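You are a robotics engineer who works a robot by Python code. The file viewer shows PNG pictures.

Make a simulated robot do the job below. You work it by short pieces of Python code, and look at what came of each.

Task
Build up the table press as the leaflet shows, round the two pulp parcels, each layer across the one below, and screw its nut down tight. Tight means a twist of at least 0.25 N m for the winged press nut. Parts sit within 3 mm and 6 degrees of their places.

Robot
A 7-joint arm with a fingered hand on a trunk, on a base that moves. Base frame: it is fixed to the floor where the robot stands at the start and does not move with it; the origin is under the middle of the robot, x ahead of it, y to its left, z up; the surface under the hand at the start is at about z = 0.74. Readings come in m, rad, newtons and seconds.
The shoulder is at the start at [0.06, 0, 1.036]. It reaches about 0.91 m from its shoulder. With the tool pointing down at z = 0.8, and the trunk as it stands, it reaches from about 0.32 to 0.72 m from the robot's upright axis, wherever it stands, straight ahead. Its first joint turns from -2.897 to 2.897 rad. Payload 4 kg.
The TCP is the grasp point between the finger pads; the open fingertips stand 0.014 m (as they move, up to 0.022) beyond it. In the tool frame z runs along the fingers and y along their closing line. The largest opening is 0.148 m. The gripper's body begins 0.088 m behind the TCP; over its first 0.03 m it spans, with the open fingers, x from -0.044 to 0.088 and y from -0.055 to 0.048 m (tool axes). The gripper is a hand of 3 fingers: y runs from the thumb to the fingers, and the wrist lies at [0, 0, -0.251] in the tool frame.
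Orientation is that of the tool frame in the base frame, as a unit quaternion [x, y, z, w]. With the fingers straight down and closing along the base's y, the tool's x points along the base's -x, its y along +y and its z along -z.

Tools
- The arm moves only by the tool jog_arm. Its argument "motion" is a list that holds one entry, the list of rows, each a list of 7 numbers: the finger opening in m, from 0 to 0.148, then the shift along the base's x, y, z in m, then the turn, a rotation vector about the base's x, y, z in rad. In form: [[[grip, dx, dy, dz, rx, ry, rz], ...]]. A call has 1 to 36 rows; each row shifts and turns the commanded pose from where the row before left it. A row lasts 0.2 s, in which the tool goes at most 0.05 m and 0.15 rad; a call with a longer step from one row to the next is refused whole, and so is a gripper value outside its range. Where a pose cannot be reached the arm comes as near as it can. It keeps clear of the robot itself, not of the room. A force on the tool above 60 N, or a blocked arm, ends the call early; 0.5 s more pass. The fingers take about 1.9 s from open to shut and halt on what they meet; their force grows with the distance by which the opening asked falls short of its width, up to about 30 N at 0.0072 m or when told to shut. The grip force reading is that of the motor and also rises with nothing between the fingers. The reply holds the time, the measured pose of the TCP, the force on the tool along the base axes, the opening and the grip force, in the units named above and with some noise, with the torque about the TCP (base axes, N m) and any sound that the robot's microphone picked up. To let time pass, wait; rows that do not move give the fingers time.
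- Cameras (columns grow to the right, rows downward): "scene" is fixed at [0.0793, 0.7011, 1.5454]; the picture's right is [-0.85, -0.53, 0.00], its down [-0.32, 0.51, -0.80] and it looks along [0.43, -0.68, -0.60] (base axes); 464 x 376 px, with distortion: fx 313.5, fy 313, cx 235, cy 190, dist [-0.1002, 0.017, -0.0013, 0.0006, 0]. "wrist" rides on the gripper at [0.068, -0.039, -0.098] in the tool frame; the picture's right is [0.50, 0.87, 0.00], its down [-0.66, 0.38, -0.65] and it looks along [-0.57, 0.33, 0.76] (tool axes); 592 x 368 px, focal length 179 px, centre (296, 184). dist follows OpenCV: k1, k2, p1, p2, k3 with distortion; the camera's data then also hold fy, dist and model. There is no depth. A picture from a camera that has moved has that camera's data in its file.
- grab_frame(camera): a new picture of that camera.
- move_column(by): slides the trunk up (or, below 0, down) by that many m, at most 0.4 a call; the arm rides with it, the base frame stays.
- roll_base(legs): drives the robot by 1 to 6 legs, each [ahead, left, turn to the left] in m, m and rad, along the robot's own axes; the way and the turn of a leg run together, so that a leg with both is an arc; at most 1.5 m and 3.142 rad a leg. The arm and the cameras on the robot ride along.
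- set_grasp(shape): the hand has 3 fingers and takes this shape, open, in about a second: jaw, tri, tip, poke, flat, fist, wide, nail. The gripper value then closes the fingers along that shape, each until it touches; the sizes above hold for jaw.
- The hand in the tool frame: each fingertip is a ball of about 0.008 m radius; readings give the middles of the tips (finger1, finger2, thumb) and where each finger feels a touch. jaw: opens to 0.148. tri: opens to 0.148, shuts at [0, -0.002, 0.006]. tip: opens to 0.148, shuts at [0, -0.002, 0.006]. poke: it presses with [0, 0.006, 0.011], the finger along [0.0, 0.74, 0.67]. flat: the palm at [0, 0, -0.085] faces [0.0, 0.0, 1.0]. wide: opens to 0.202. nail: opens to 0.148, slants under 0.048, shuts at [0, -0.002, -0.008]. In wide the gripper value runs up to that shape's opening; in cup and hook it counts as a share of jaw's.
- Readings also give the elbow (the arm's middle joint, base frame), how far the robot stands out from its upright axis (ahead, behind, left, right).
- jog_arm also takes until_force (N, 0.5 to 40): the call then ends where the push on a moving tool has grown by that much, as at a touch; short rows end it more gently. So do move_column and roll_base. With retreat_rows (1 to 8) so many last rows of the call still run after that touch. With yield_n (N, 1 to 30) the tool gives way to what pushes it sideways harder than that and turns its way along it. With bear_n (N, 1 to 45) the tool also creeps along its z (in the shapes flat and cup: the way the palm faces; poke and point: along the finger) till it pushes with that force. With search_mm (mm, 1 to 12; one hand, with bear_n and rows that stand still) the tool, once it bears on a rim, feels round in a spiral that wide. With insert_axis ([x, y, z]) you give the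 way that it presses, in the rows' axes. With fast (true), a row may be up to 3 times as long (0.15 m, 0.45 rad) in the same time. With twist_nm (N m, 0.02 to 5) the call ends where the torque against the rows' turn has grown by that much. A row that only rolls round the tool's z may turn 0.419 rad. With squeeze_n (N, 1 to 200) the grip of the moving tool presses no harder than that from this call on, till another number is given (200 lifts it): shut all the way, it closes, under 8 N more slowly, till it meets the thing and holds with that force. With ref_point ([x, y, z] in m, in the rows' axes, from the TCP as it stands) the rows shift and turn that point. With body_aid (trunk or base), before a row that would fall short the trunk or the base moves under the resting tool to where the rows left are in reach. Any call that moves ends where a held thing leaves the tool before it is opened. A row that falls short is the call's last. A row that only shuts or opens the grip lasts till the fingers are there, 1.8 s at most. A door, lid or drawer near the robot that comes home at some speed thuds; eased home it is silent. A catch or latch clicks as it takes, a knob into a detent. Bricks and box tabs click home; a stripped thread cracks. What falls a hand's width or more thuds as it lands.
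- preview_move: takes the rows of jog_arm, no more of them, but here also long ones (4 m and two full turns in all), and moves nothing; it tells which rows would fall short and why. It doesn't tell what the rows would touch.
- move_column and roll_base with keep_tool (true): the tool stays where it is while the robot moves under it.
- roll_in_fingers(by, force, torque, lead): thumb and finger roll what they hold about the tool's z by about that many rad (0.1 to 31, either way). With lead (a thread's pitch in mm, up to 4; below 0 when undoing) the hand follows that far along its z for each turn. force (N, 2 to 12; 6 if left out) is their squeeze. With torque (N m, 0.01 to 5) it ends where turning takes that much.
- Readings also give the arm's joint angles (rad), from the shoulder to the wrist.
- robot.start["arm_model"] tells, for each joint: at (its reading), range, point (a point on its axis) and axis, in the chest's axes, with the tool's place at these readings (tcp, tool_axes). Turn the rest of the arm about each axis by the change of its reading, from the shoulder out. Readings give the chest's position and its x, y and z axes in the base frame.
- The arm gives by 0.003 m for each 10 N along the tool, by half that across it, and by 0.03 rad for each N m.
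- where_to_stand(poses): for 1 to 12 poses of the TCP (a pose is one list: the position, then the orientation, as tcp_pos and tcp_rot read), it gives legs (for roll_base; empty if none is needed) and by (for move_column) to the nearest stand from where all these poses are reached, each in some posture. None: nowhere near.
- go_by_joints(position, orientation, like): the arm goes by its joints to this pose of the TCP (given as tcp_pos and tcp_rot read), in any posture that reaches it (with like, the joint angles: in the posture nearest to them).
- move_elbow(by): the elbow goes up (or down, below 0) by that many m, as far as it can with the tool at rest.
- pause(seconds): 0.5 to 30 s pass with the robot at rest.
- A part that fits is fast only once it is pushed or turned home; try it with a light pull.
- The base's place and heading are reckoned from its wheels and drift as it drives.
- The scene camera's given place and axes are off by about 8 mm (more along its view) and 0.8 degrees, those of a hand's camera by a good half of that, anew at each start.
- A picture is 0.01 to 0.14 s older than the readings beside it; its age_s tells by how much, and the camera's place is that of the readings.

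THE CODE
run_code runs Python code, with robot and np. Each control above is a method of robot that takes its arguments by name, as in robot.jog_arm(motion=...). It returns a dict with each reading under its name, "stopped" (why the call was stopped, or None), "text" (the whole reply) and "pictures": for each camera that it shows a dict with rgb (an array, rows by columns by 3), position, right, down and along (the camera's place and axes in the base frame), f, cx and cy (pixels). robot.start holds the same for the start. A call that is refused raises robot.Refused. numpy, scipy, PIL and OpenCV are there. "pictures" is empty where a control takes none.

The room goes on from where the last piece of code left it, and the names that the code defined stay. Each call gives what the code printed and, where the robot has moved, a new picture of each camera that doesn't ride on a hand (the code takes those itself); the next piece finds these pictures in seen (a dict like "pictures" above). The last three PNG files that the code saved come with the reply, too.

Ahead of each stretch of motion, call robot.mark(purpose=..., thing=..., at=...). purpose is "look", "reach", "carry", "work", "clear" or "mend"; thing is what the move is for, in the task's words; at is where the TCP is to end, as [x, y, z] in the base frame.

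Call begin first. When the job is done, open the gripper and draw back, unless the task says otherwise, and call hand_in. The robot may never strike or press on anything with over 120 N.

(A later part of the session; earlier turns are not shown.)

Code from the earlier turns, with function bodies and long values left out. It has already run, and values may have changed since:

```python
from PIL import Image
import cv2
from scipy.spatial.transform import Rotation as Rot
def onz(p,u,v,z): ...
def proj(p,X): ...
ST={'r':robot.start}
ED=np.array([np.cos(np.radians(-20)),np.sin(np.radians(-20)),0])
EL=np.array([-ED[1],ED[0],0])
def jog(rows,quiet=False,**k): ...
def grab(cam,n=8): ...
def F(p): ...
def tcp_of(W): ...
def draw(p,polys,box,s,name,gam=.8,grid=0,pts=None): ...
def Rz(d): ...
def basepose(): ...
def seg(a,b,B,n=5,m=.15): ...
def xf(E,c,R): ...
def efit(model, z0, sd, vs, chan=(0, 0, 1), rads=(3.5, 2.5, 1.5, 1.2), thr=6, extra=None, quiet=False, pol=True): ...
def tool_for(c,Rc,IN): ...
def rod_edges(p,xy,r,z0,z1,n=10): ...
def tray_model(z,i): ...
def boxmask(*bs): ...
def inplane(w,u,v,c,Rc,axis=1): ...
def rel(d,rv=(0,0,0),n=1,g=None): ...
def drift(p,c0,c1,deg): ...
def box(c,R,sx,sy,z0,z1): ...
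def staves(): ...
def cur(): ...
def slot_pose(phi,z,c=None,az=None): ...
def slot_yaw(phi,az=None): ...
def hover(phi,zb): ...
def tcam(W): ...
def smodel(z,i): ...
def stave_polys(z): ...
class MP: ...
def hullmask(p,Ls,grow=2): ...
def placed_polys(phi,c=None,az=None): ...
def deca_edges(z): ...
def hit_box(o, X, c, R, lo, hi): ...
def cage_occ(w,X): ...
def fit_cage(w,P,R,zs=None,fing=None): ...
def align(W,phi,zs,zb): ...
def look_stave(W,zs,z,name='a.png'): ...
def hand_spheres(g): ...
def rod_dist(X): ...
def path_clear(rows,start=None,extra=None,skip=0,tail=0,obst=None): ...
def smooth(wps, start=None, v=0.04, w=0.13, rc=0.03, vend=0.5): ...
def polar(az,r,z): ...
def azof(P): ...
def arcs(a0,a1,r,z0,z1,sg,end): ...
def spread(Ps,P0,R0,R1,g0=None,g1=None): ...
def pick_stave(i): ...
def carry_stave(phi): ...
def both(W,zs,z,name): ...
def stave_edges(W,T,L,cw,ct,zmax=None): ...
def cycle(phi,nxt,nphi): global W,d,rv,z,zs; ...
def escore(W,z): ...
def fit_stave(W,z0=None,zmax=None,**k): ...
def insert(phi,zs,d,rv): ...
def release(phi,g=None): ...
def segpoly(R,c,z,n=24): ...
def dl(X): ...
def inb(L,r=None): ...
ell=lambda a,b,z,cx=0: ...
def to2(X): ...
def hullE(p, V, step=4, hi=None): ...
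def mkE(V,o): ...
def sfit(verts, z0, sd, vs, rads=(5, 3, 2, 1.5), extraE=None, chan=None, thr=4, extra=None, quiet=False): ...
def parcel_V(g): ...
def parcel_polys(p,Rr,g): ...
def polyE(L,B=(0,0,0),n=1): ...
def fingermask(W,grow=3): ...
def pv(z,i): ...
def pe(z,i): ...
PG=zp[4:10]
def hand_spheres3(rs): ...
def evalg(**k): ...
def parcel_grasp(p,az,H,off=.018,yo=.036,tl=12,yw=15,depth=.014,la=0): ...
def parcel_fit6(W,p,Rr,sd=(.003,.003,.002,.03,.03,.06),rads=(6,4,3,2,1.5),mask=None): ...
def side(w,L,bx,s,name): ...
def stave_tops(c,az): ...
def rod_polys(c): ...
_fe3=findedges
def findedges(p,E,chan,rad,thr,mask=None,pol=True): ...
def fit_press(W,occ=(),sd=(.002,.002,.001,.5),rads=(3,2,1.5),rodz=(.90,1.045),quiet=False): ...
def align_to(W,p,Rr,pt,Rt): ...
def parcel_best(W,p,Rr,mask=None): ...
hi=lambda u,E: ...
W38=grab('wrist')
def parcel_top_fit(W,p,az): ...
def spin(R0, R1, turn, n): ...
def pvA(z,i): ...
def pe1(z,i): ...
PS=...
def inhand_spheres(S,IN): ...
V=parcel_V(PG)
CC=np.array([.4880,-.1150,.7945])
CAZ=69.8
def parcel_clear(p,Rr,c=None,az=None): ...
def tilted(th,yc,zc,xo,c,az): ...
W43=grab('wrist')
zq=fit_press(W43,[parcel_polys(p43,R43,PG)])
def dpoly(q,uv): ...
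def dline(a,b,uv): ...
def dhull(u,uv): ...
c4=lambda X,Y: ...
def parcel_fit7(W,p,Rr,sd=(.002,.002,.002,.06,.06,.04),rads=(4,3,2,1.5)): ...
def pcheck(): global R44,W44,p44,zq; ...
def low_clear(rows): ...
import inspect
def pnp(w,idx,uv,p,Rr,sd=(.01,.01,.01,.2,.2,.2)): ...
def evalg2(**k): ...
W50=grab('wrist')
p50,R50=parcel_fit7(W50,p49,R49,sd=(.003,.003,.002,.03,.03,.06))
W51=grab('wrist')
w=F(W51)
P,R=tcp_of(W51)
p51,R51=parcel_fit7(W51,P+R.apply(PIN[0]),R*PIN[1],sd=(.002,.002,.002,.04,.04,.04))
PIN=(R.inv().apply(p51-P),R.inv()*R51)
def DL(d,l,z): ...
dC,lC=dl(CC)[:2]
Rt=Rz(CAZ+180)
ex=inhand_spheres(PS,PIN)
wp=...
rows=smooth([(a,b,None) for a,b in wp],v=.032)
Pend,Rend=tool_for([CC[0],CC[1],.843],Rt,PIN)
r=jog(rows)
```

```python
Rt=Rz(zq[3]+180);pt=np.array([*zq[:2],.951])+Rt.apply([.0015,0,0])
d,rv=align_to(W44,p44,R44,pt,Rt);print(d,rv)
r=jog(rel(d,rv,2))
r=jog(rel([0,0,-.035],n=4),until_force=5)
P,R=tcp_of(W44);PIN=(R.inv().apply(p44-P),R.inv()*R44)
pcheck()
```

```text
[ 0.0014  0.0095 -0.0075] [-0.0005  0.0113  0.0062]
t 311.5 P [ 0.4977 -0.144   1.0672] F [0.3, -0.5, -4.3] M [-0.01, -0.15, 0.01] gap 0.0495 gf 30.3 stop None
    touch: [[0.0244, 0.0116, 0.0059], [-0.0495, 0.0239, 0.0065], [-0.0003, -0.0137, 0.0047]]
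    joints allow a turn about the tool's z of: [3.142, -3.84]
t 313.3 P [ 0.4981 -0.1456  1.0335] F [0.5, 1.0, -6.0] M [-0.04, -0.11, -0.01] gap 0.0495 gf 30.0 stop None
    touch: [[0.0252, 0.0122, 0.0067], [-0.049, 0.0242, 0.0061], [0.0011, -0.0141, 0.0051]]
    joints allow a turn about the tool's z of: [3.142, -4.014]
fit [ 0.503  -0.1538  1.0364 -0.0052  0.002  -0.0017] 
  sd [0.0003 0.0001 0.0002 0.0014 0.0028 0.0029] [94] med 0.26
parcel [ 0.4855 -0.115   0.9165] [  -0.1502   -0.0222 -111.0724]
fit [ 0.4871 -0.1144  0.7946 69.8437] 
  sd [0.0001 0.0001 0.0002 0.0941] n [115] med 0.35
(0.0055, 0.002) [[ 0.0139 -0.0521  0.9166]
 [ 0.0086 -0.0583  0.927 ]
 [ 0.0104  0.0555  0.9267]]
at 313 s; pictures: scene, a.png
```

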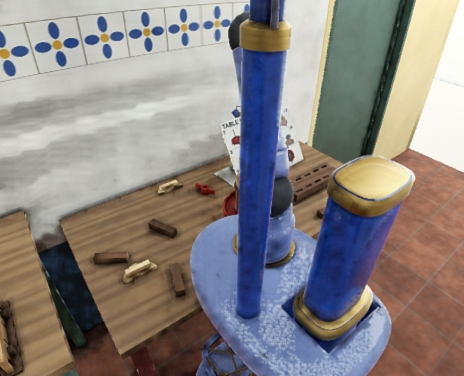

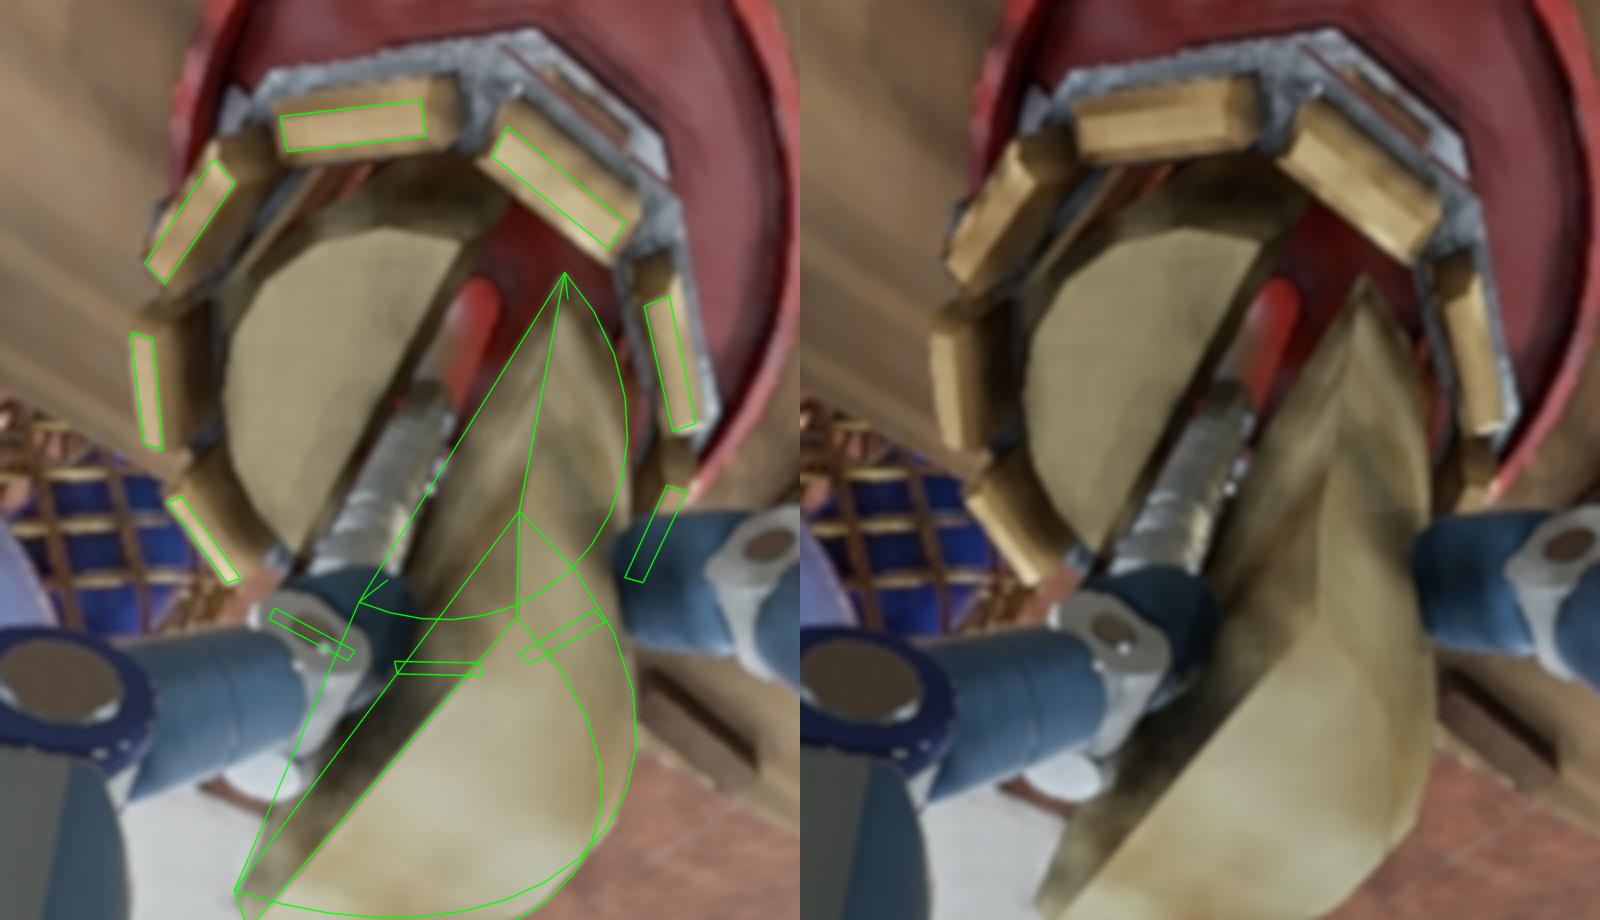

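```python
Rt=Rz(zq[3]+180);pt=np.array([*zq[:2],p44[2]-.004])+Rt.apply([.001,0,0])
d,rv=align_to(W44,p44,R44,pt,Rt);print(d,rv)
P,R=tcp_of(W44);tips=np.array(ST['r']['fingertips']);tz=(P+R.apply(tips))[:,2];dz=.9515-tz[:2].min()+.004;print(tz,dz)
rs=np.hypot(tips[:,0],tips[:,1]);Pe=P+d+[0,0,dz];Re=Rot.from_rotvec(rv)*R
for add in(0,.008,.016):
    S=hand_spheres3(rs+add);print((rod_dist(Pe+Re.apply(S[:,:3])+(CC-zq[:3])*[1,1,0])-S[:,3]).min())
r=jog(rel(d,rv,1)+rel([0,0,dz],n=8),until_force=6)
pcheck()
```

```text
[ 0.0014 -0.0001 -0.0039] [-0.0006 -0.0026  0.016 ]
[1.0228 1.032  1.0298] -0.0673383244496586
0.005231486258768877
0.0047214023614226015
0.005338585835765176
t 316.6 P [ 0.5012 -0.1443  0.9615] F [-0.1, 0.0, -5.4] M [-0.01, -0.12, -0.01] gap 0.0487 gf 29.4 stop None
    touch: [[0.025, 0.0122, 0.0059], [-0.049, 0.0239, 0.0065], [-0.0006, -0.0136, 0.0048]]
    joints allow a turn about the tool's z of: [3.142, -4.887]
fit [ 0.5075 -0.1538  0.9651 -0.0079  0.0044 -0.0053] 
  sd [0.0004 0.0001 0.0005 0.0029 0.0046 0.0039] [56] med 0.24
parcel [ 0.4896 -0.1158  0.8449] [   0.0174   -0.2904 -110.2412]
fit [ 0.4882 -0.1159  0.7945 69.9869] 
  sd [0.0001 0.0001 0.0001 0.0933] n [85] med 0.39
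(0.0026, -0.0002) [[ 0.0128 -0.0493  0.845 ]
 [ 0.0076 -0.0556  0.8553]
 [ 0.008   0.0582  0.8554]]
at 317 s; pictures: scene, a.png
```

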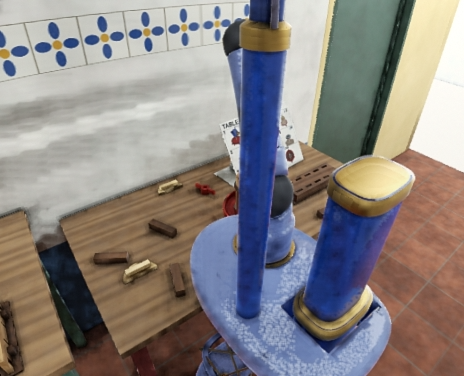

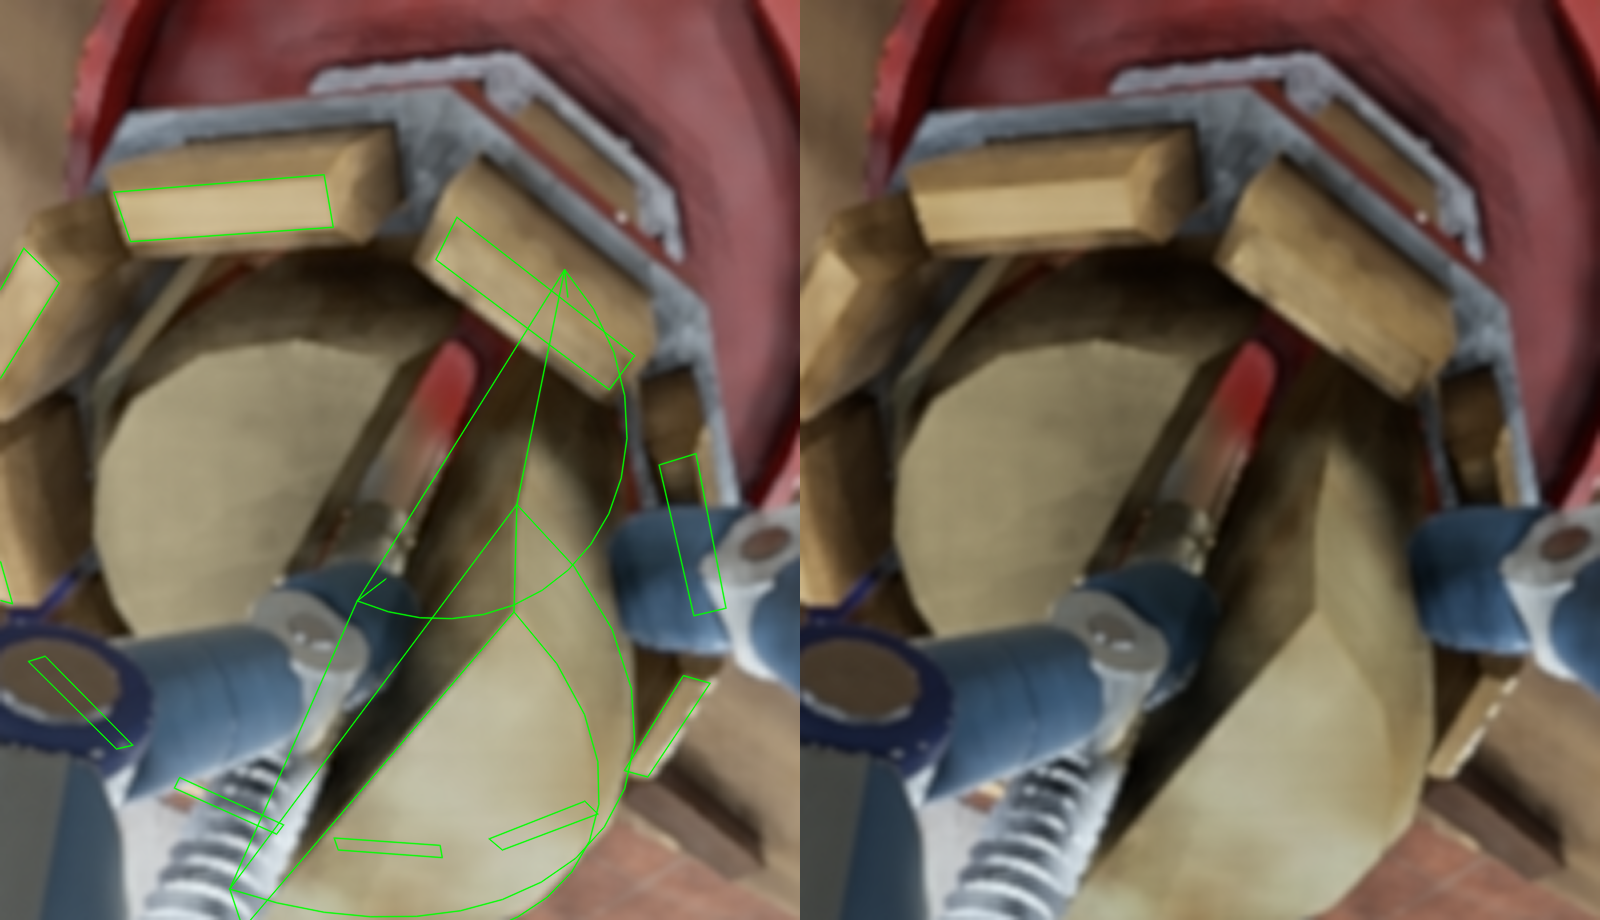

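```python
P,R=cur()
rows=rel([0,0,.0008],g=.12)+rel([0,0,.003],g=.12)+rel([0,0,.006],g=.12)+rel([0,0,.012],g=.12)+rel(Rz(CAZ+180).apply([.004,.012,.06]),n=2,g=.12)+rel(Rz(CAZ+180).apply([-.01,.02,.03]),n=2,g=.12)
print(path_clear(rows).round(3))
robot.mark(purpose='clear',thing='pulp parcel',at=list(map(float,P+np.array(rows)[:,1:4].sum(0))))
r=jog(rows)
W52=grab('wrist');w=F(W52)
zq=fit_press(W52)
z2=parcel_top_fit(W52,[*zq[:2],.791],zq[3]+180);z1=parcel_top_fit(W52,[*zq[:2],.791],zq[3]-2.6)
side(w,parcel_polys(z2[:3],Rz(z2[3]),PG)[2:3]+parcel_polys(z1[:3],Rz(z1[3]),PG)[2:3]+stave_tops(zq[:3],zq[3]),(200,50,400,250),4,'a.png')
Image.fromarray(W52['rgb'].astype(np.uint8)).resize((1184,736)).save('b.png')
```

```text
[0.005 0.005 0.007 0.008 0.011 0.014 0.019 0.019 0.025 0.031 0.034 0.036 0.041 0.043 0.042 0.042]
t 319.9 P [ 0.5316 -0.1501  1.0721] F [0.4, 0.6, -0.6] M [0.01, -0.02, 0.0] gap 0.122 gf 0.0 stop None
    joints allow a turn about the tool's z of: [2.967, -4.014]
fit [ 0.4861 -0.1147  0.7949 69.9385] 
  sd [0.0002 0.0001 0.0003 0.0943] n [209] med 0.32
fit [  0.4878  -0.1141   0.7965 252.2874] 
  sd [0.0007 0.0002 0.0012 0.4879] n [46] med 0.15
fit [ 0.4832 -0.1127  0.7946 68.4045] 
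  sd [0.0004 0.0002 0.0008 0.2357] n [59] med 0.14
at 320 s; pictures: scene, a.png, b.png
```

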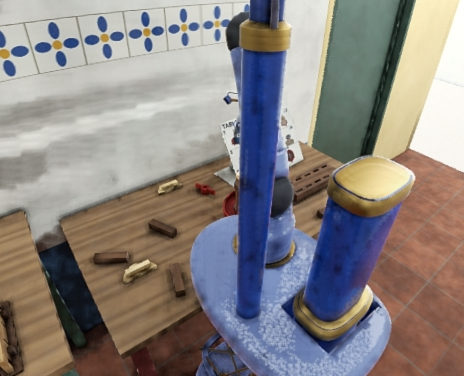

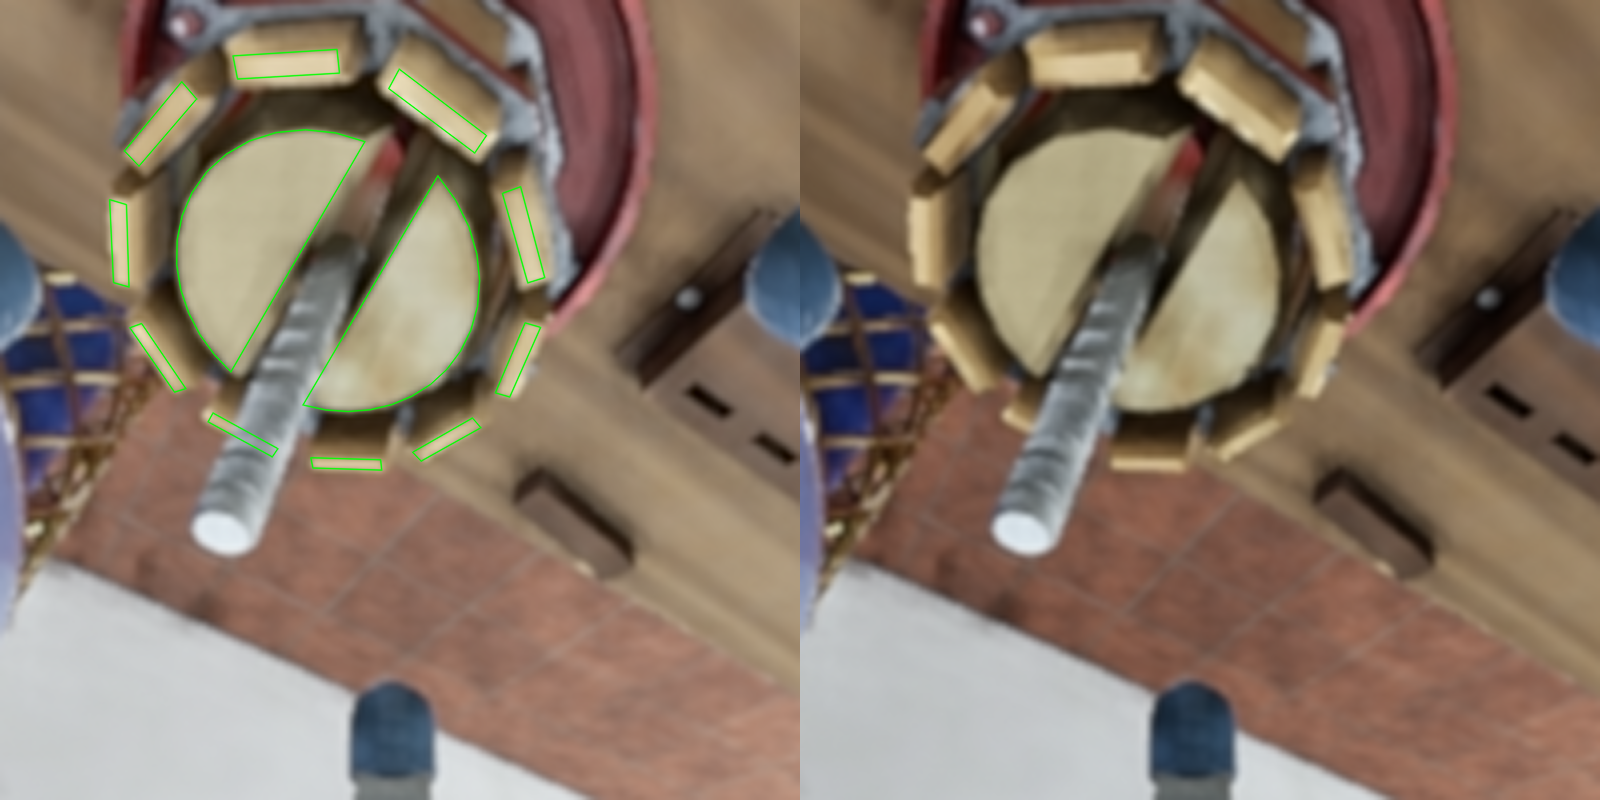

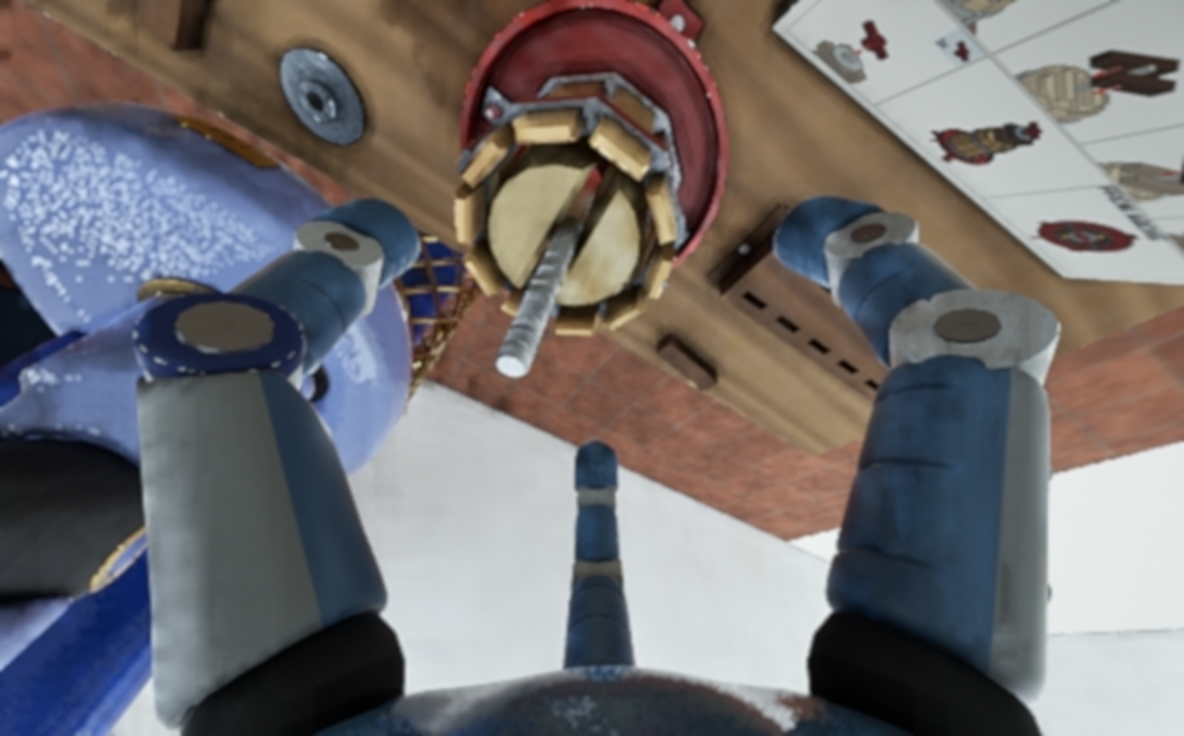

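```python
def ptop_multi(Ws,zqs,daz,z0=.791,sdz=.004,occ=None):
    E0=np.vstack([polyE(V[48:],n=2),seg(V[48],V[63],[0,0,0],14,.05)])
    vs=[]
    for k,W in enumerate(Ws):
        w=F(W);fm=fingermask(W);hs=hullmask(w,occ[k],grow=2.5) if occ and occ[k] else []
        def mask(u,E,w=w,fm=fm,hs=hs):
            ok=fm(u,E)&~hit_box(w['position'],E[:,:3],CC,Rz(0),[-.009,-.009,0],[.009,.009,.258])
            for h in hs: ok&=~h.contains_points(u)
            for f in range(16,360,36):
                q,a=slot_pose(f,.791);ok&=~hit_box(w['position'],E[:,:3],q,Rz(a),[-.0055,-.018,0],[.0055,.018,.151])
            return ok
        vs.append((w,mask))
    def model(z,i):
        Rr=Rz(zqs[i][3]+daz);return xf(E0,np.array([*zqs[i][:2],z[2]+zqs[i][2]-.7945])+Rr.apply([z[0],z[1],0]),Rz(zqs[i][3]+daz+z[3]))
    return efit(model,[0,0,z0,0],[.002,.003,sdz,3],vs,chan=None,rads=(4,3,2,1.5),thr=3)
zq52=zq.copy()
zq44=fit_press(W44,[parcel_polys(p44,R44,PG)])
a=ptop_multi([W52,W44],[zq52,zq44],0,occ=[None,[parcel_polys(p44,R44,PG)]])
for z0 in(.791,.7935):
    ptop_multi([W52],[zq52],0,z0,.0001);ptop_multi([W52],[zq52],180,z0,.0001)
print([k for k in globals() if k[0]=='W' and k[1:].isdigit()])
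```

```text
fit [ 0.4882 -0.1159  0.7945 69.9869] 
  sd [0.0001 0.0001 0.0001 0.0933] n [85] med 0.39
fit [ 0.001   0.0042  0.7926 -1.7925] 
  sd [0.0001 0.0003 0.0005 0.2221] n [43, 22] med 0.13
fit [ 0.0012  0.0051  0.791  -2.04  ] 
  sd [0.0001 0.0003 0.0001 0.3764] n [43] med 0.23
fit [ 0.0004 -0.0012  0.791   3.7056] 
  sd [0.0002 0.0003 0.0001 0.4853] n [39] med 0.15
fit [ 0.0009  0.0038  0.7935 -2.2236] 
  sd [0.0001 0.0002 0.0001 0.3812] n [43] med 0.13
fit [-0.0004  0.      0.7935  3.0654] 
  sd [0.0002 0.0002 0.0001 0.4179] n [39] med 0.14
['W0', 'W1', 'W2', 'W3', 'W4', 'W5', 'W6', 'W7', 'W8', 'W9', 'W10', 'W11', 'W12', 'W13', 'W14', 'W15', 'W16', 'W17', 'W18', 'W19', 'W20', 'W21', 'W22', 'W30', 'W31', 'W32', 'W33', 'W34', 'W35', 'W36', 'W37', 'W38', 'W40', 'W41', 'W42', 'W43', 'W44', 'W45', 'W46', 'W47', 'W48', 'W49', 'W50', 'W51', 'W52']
at 320 s; pictures: none, as the robot has not moved
```

```python
ims=[]
for n in ['W36','W37','W38','W40','W41','W42','W43','W44','W52']:
    W=globals()[n];w=F(W);P,R=tcp_of(W);u=proj(w,np.array([[*CC[:2],.925]]))[0];print(n,P.round(3),w['position'].round(3),u.round(0))
    h=int(.085*179/np.linalg.norm(w['position']-[*CC[:2],.925]))+6
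    try:
        a=draw(w,parcel_polys([*CC[:2],.7925],Rz(CAZ),PG)[2:3]+stave_tops(CC,CAZ),(u[0]-h,u[1]-h,u[0]+h,u[1]+h),400/(2*h),None)
        ims.append(cv2.resize(a,(400,400)))
    except Exception as e: ims.append(np.zeros((400,400,3),np.uint8))
Image.fromarray(np.vstack([np.hstack(ims[i:i+3]) for i in(0,3,6)])).save('a.png')
```

```text
W36 [ 0.486 -0.07   0.996] [ 0.413 -0.065  1.089] [263. 122.]
W37 [ 0.485 -0.07   0.96 ] [ 0.412 -0.066  1.052] [250. 141.]
W38 [ 0.481 -0.038  1.033] [ 0.408 -0.035  1.125] [245. 106.]
W40 [0.918 0.093 0.93 ] [0.937 0.024 1.023] [1632.  313.]
W41 [0.913 0.093 0.859] [0.931 0.024 0.952] [13106.  2523.]
W42 [ 0.483 -0.177  1.08 ] [ 0.558 -0.183  1.171] [264.  90.]
W43 [ 0.479 -0.158  1.089] [ 0.556 -0.135  1.175] [272.  65.]
W44 [ 0.502 -0.145  0.961] [ 0.582 -0.14   1.049] [267. 148.]
W52 [ 0.532 -0.148  1.073] [ 0.612 -0.143  1.16 ] [283. 119.]
at 320 s; pictures: a.png
```

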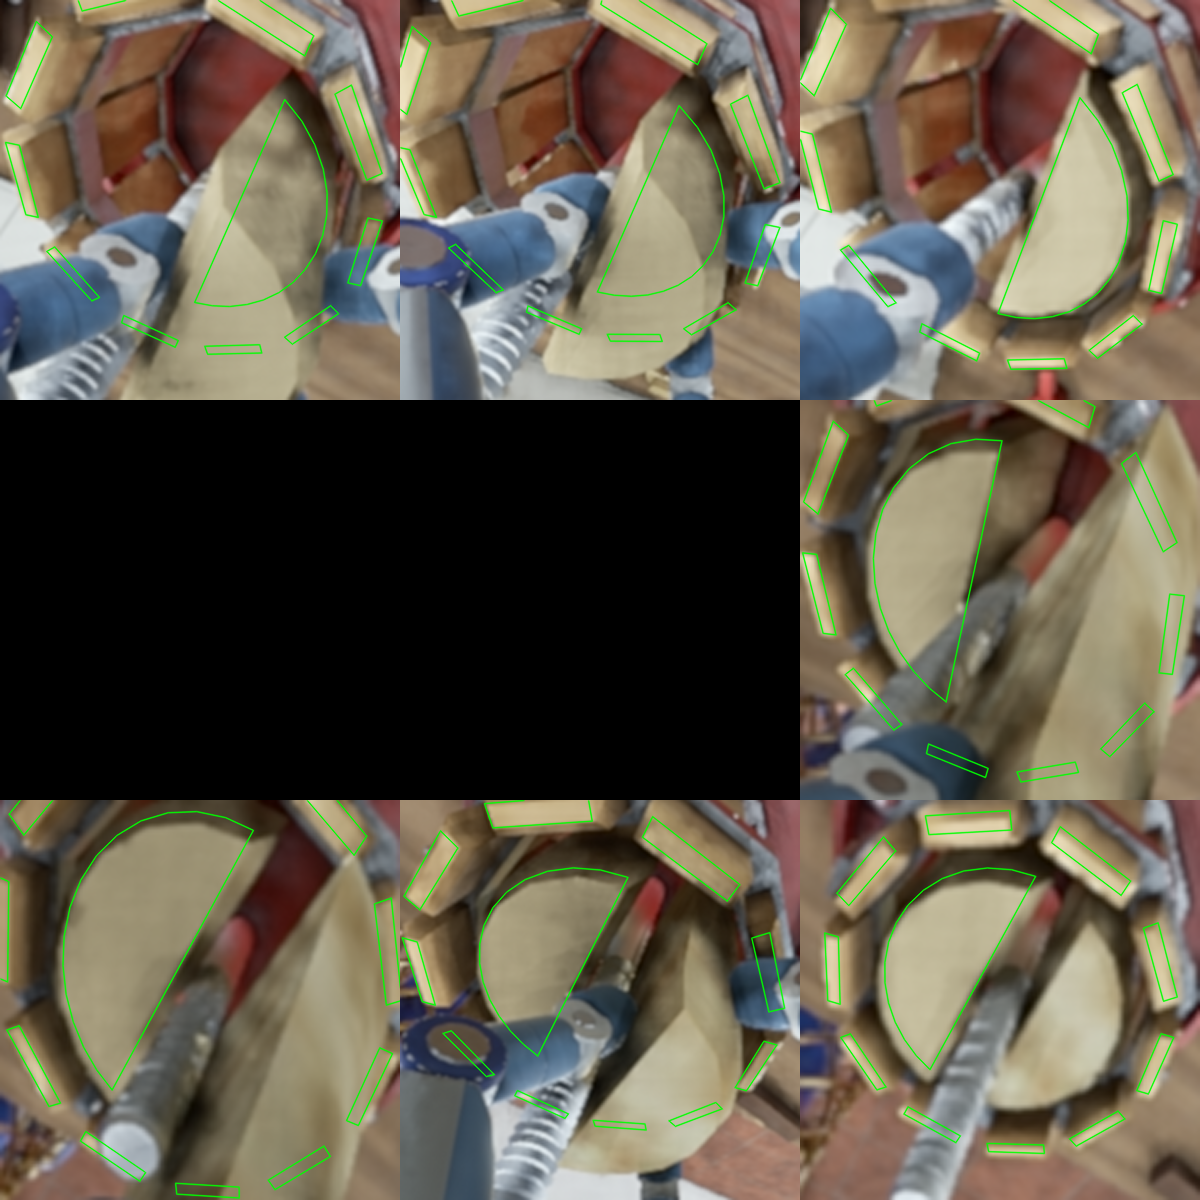

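```python
def ptop_multi2(Ws,zqs,daz,z0=.7925,sdz=.004,occ=None,sdR=.002):
    vs=[]
    for k,W in enumerate(Ws):
        w=F(W);fm=fingermask(W);hs=hullmask(w,occ[k],grow=2.5) if occ and occ[k] else []
        def mask(u,E,w=w,fm=fm,hs=hs):
            ok=fm(u,E)&~hit_box(w['position'],E[:,:3],CC,Rz(0),[-.009,-.009,0],[.009,.009,.258])
            for h in hs: ok&=~h.contains_points(u)
            for f in range(16,360,36):
                q,a=slot_pose(f,.791);ok&=~hit_box(w['position'],E[:,:3],q,Rz(a),[-.0055,-.018,0],[.0055,.018,.151])
            return ok
        vs.append((w,mask))
    def model(z,i):
        g=np.array(PG);g[3]+=z[4];Vv=parcel_V(g);E0=np.vstack([polyE(Vv[48:],n=2),seg(Vv[48],Vv[63],[0,0,0],14,.05)])
        Rr=Rz(zqs[i][3]+daz);return xf(E0,np.array([*zqs[i][:2],z[2]+zqs[i][2]-.7945])+Rr.apply([z[0],z[1],0]),Rz(zqs[i][3]+daz+z[3]))
    z=efit(model,[0,0,z0,0,0],[.002,.003,sdz,3,sdR],vs,chan=None,rads=(4,3,2,1.5),thr=3)
    return z,model
zq38=fit_press(W38);zq43=fit_press(W43)
z,m=ptop_multi2([W38,W43,W44,W52],[zq38,zq43,zq44,zq52],0,occ=[None,None,[parcel_polys(p44,R44,PG)],None])
ims=[]
for i,W in enumerate([W38,W43,W44,W52]):
    w=F(W);u=proj(w,np.array([[*CC[:2],.925]]))[0];h=int(.075*179/np.linalg.norm(w['position']-[*CC[:2],.925]))+6
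    ims.append(cv2.resize(draw(w,[m(z,i)[:30,:3]],(u[0]-h,u[1]-h,u[0]+h,u[1]+h),600/(2*h),None,gam=1),(600,600)))
Image.fromarray(np.vstack([np.hstack(ims[i:i+2]) for i in(0,2)])).save('a.png')
```

```text
fit [ 0.4882 -0.1157  0.794  69.9329] 
  sd [0.0001 0.0001 0.0002 0.0771] n [160] med 0.28
fit [ 0.4879 -0.1157  0.7955 69.7818] 
  sd [0.0001 0.0001 0.0003 0.0848] n [119] med 0.26
fit [ 0.0009  0.003   0.7942 -1.8612  0.0005] 
  sd [0.0001 0.0001 0.0002 0.1854 0.0001] n [40, 39, 22, 43] med 0.24
at 320 s; pictures: a.png
```

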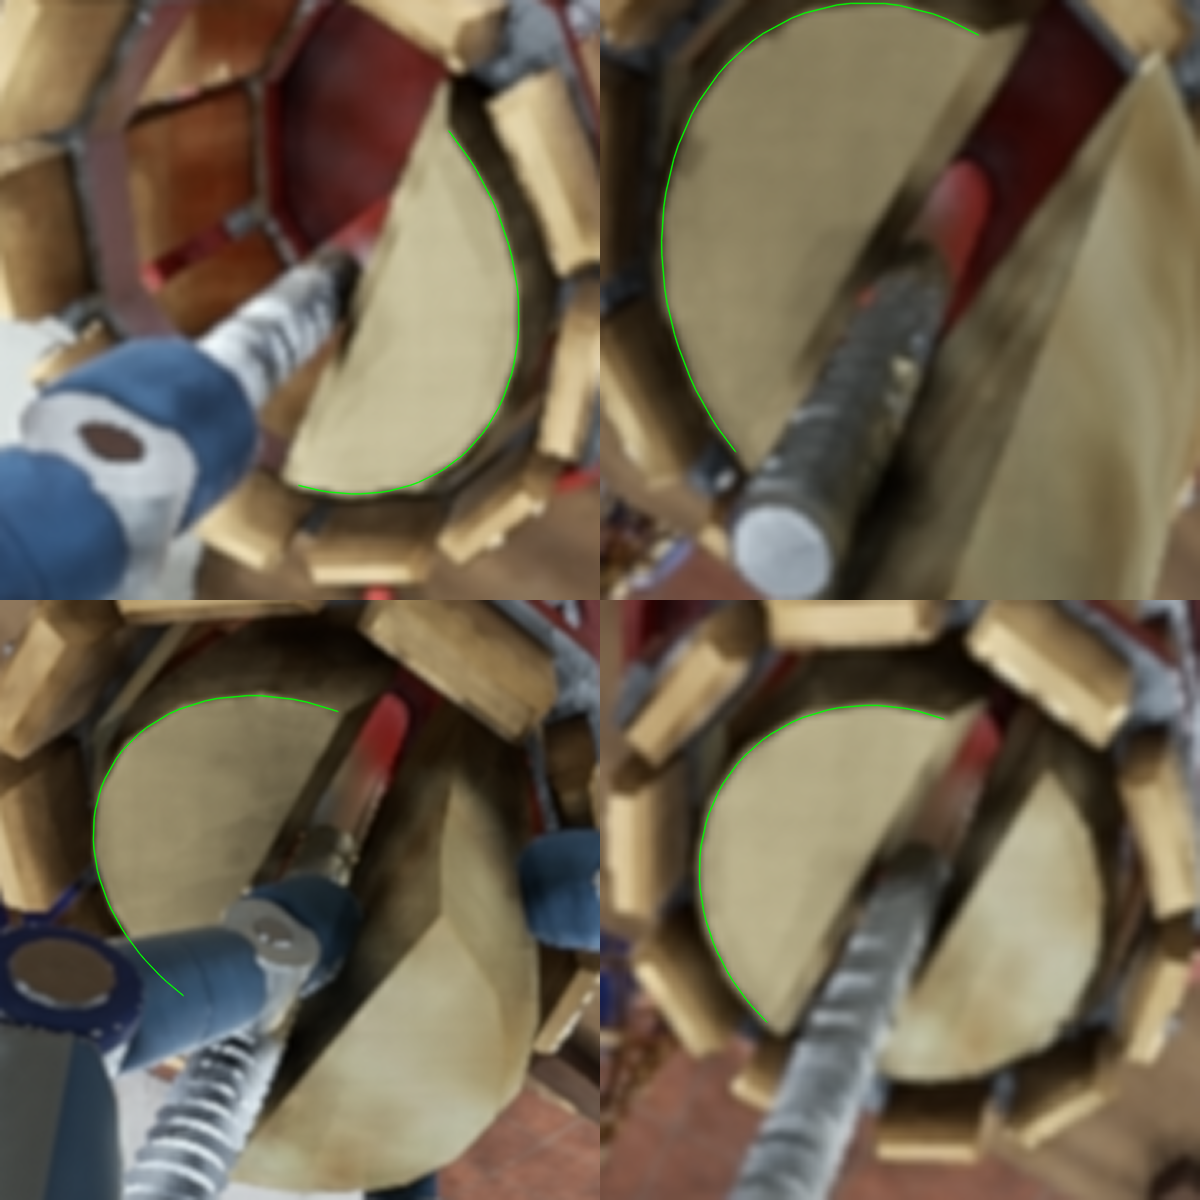

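```python
PTOP=.9285
HA=DL(.868,.228,.76);HB=DL(.52,.54,.76)
def around(w,X,rad,size=400,polys=(),gam=.8):
    u=proj(w,np.array([X]))[0];dist=(np.array(X)-w['position'])@w['along']
    if dist<.03 or not(5<u[0]<w['rgb'].shape[1]-5 and 5<u[1]<w['rgb'].shape[0]-5): return None
    us=proj(w,np.array(X)+rad*np.array([[1,0,0],[-1,0,0],[0,1,0],[0,-1,0]]));h=int(np.abs(us-u).max())+3
    H_,W_=w['rgb'].shape[:2];h=min(h,150);x0=int(np.clip(u[0]-h,0,W_-2*h));y0=int(np.clip(u[1]-h,0,H_-2*h))
    a=draw(w,list(polys),(x0,y0,x0+2*h,y0+2*h),size/(2*h),None,gam=gam);return cv2.resize(a,(size,size)),(x0,y0,2*h)
def gallery(names,X,rad,name,size=380,cols=4,polys=(),maxn=12):
    ims=[]
    for n in names:
        w=F(globals()[n]);o=around(w,X,rad,size,polys)
        if o is None: continue
        a=o[0].copy();cv2.putText(a,n+' '+str(o[1]),(3,14),0,.45,(255,255,0),1);ims.append(a)
    ims=ims[:maxn]
    while len(ims)%cols: ims.append(np.zeros((size,size,3),np.uint8))
    Image.fromarray(np.vstack([np.hstack(ims[i:i+cols]) for i in range(0,len(ims),cols)])).save(name)
NS=['W30','W31','W32','W33','W34','W35','W40','W41','W45','W46','W47','W49','W51']
gallery(NS,HA,.075,'a.png');gallery(NS,HB,.075,'b.png')
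```

```text
at 320 s; pictures: a.png, b.png
```

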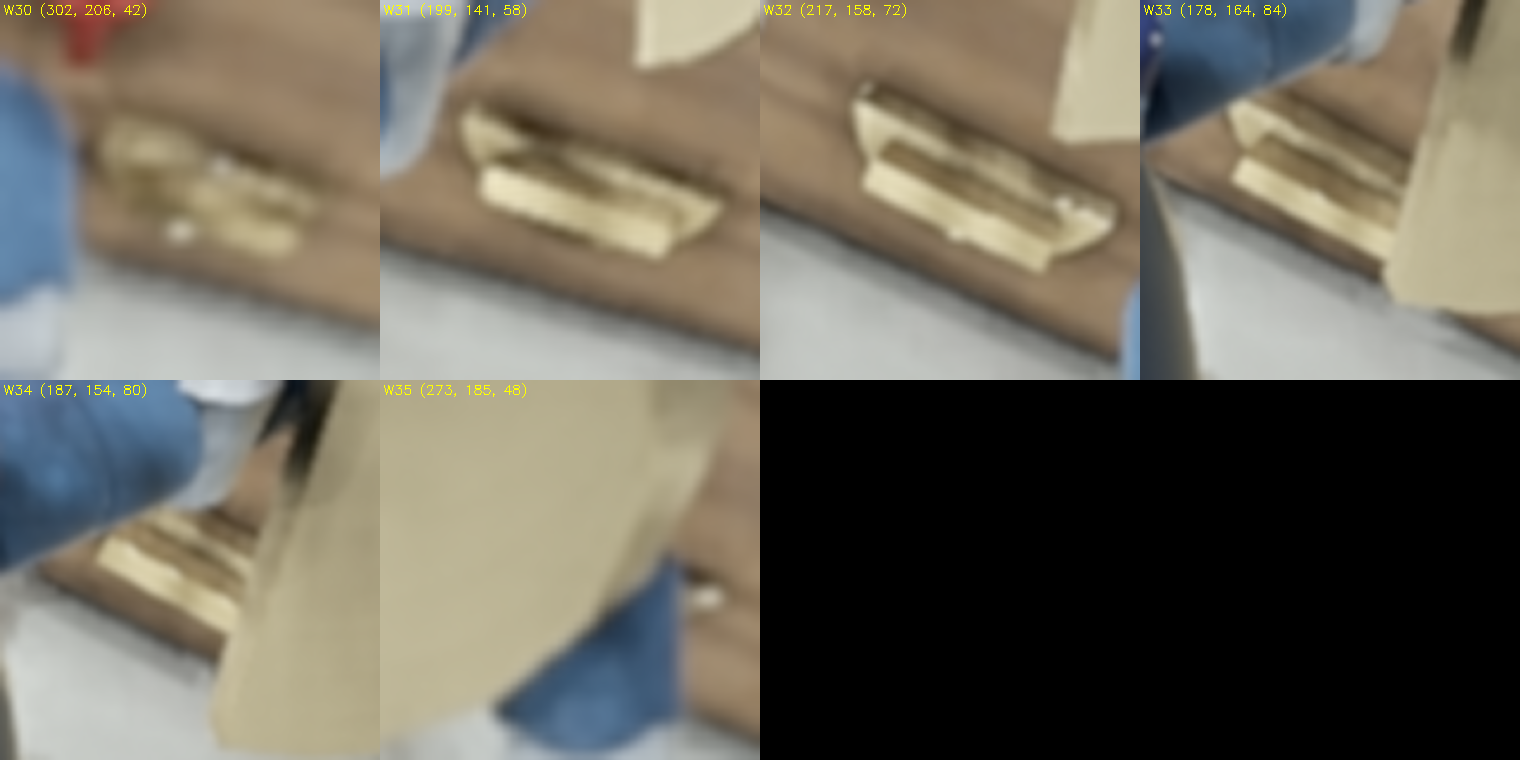

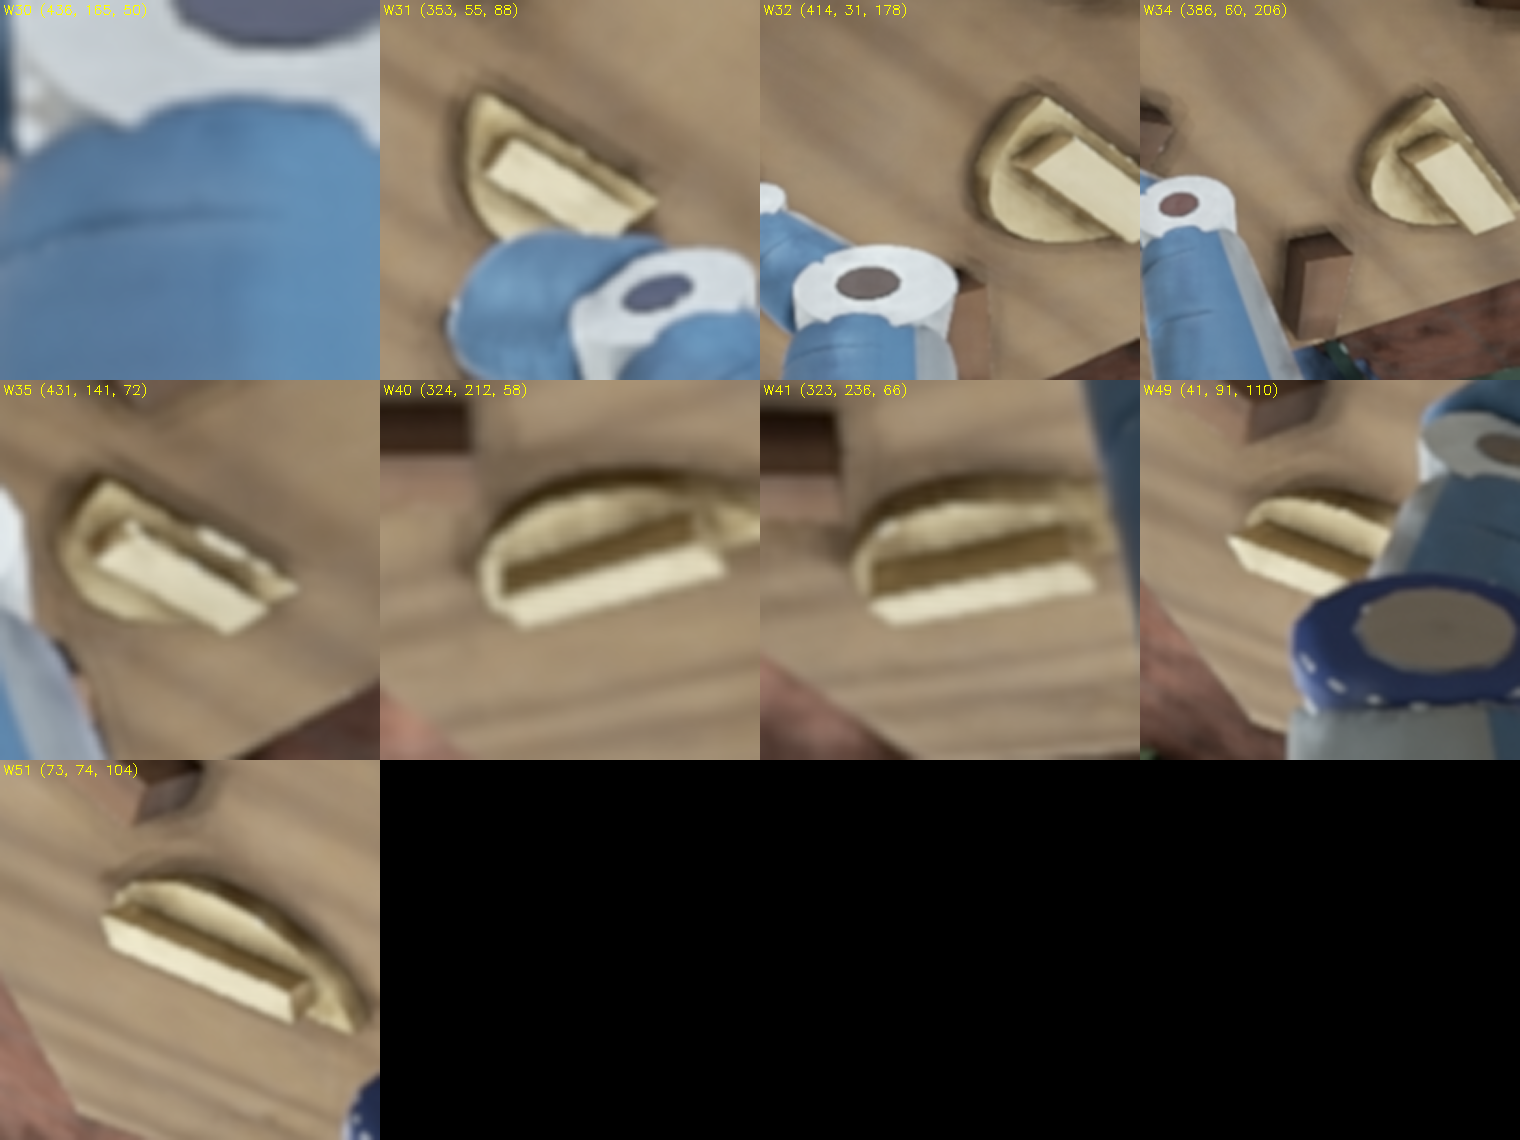

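```python
def T(b,pts,size=380): return np.array(pts,float)*b[2]/size+[b[0]-.5,b[1]-.5]
obs={'W34':T((386,60,206),[(310,137),(280,162),(337,234),(376,216),(297,97)]),
'W35':T((431,141,72),[(127,152),(97,183),(228,255),(268,227),(107,98),(297,207)]),
'W40':T((324,212,58),[(123,222),(142,248),(346,193),(332,165)]),
'W51':T((73,74,104),[(103,156),(110,185),(292,262),(293,232),(355,272)])}
for n,U in obs.items():
    w=F(globals()[n]);print(n,[dl(onz(w,*u,.771 if i<4 else .752))[:2].round(4).tolist() for i,u in enumerate(U)])
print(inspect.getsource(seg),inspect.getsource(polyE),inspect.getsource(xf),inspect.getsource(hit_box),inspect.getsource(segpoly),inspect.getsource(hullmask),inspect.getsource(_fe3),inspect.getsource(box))
```

```text
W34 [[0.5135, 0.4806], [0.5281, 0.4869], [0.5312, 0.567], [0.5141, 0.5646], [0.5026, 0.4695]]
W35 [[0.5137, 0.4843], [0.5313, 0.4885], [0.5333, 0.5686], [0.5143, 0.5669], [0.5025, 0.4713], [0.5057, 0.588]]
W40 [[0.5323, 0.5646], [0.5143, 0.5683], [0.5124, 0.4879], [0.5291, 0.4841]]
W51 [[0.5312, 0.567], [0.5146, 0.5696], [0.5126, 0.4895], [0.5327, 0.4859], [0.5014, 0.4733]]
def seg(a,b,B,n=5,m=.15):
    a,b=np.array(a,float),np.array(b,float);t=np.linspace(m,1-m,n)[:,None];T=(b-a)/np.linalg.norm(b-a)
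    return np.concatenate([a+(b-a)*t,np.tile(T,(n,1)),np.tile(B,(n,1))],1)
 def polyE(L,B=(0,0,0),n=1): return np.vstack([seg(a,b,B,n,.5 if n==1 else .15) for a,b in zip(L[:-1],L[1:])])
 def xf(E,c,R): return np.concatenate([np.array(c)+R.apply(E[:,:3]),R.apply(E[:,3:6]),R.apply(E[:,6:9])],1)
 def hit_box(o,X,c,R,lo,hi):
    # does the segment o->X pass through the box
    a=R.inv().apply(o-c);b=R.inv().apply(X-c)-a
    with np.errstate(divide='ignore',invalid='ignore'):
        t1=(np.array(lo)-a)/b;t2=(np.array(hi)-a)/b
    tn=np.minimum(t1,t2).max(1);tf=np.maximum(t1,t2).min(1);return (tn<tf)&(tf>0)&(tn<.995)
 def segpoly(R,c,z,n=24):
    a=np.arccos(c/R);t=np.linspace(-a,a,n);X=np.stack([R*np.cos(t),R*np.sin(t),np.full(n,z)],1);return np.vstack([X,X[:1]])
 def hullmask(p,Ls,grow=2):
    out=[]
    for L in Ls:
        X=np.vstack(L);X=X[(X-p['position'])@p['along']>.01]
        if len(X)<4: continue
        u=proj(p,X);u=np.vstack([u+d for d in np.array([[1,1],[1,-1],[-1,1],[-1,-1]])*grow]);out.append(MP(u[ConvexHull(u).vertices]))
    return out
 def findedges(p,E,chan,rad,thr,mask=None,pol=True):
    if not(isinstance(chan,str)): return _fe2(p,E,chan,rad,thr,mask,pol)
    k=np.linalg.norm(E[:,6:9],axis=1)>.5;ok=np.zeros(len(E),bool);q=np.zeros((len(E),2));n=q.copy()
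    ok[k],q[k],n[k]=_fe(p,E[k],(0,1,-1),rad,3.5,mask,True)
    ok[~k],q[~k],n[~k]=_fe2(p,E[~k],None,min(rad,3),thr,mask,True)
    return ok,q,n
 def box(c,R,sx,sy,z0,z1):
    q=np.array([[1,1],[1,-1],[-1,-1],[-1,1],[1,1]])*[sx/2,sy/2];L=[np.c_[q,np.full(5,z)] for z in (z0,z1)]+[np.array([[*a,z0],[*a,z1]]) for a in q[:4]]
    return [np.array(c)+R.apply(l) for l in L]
at 320 s; pictures: none, as the robot has not moved
```

```python
HG=np.array([.0585,.0084,.0095,.028,.018,.081,.0285]) # R,c,t,xc,wc,Lc,hc
def half_polys(p,Rr,g=None):
    R,c,t,xc,wc,Lc,hc=HG if g is None else g
    L=[segpoly(R,c,t,20),segpoly(R,c,0,20)]+box([xc,0,0],Rz(0),wc,Lc,t,hc)[1:]
    return [np.array(p)+Rr.apply(l) for l in L]
def half_E(g):
    R,c,t,xc,wc,Lc,hc=g;top=box([xc,0,0],Rz(0),wc,Lc,t,hc)[1];S=segpoly(R,c,t,20)
    return np.vstack([seg(top[0],top[1],[0,0,0],12,.06),seg(top[2],top[3],[0,0,0],12,.06),seg(top[1],top[2],[0,0,0],4,.2),seg(top[3],top[4],[0,0,0],4,.2),polyE(S[:-1],n=2),seg(S[-2],S[-1],[0,0,0],14,.04)])
def half_mask(W,p,Rr,g,extra=None):
    w=F(W);fm=fingermask(W);R,c,t,xc,wc,Lc,hc=g
    def m(u,E):
        ok=fm(u,E)&(u[:,0]>4)&(u[:,0]<587)&(u[:,1]>4);k=np.arange(len(E))>=32
        ok&=~(k&hit_box(w['position'],E[:,:3],np.array(p),Rr,[xc-wc/2-.002,-Lc/2-.002,t+.001],[xc+wc/2+.002,Lc/2+.002,hc+.003]))
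        return ok if extra is None else ok&extra(u,E)
    return m
pB=DL(.495,.528,.7425);azB=-21.5
names=['W31','W32','W34','W35','W40','W41','W49','W51'];Ws=[globals()[n] for n in names]
def model(z,i): return xf(half_E(z[4:11]),z[:3]+z[11+3*i:14+3*i],Rz(z[3]))
z=efit(model,[*pB,azB,*HG]+[0]*24,[.003,.003,.0003,2,.002,.002,.002,.003,.002,.003,.003]+[.001,.001,.0006]*8,[(F(W),half_mask(W,pB,Rz(azB),HG)) for W in Ws],chan=None,rads=(3,2.5,2,1.5,1.2),thr=4)
ims=[around(F(W),HB+[0,0,0],.07,380,half_polys(z[:3]+z[11+3*i:14+3*i],Rz(z[3]),z[4:11]))[0] for i,W in enumerate(Ws)]
Image.fromarray(np.vstack([np.hstack(ims[:4]),np.hstack(ims[4:])])).save('a.png')
```

```text
fit [  0.6467   0.328    0.7425 -21.2739   0.0582   0.0087   0.0108   0.0271   0.0183   0.0811   0.0274   0.0003  -0.0007   0.0002   0.0006   0.0007
  -0.0002   0.       0.0017  -0.0013  -0.       0.       0.      -0.0002  -0.0008   0.0003   0.0007   0.0004  -0.      -0.0007  -0.0007  -0.0002
  -0.0006   0.0004   0.0006] 
  sd [0.0006 0.0012 0.0003 0.098  0.0003 0.0003 0.0009 0.0003 0.0001 0.0004 0.0008 0.0007 0.001  0.0007 0.0006 0.001  0.0006 0.0006 0.0012 0.0008 0.001
 0.001  0.0006 0.0008 0.0011 0.0007 0.0011 0.0009 0.0005 0.0008 0.0014 0.0006 0.0008 0.0011 0.0009] n [58, 61, 71, 0, 70, 64, 25, 54] med 0.17
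at 320 s; pictures: a.png
```

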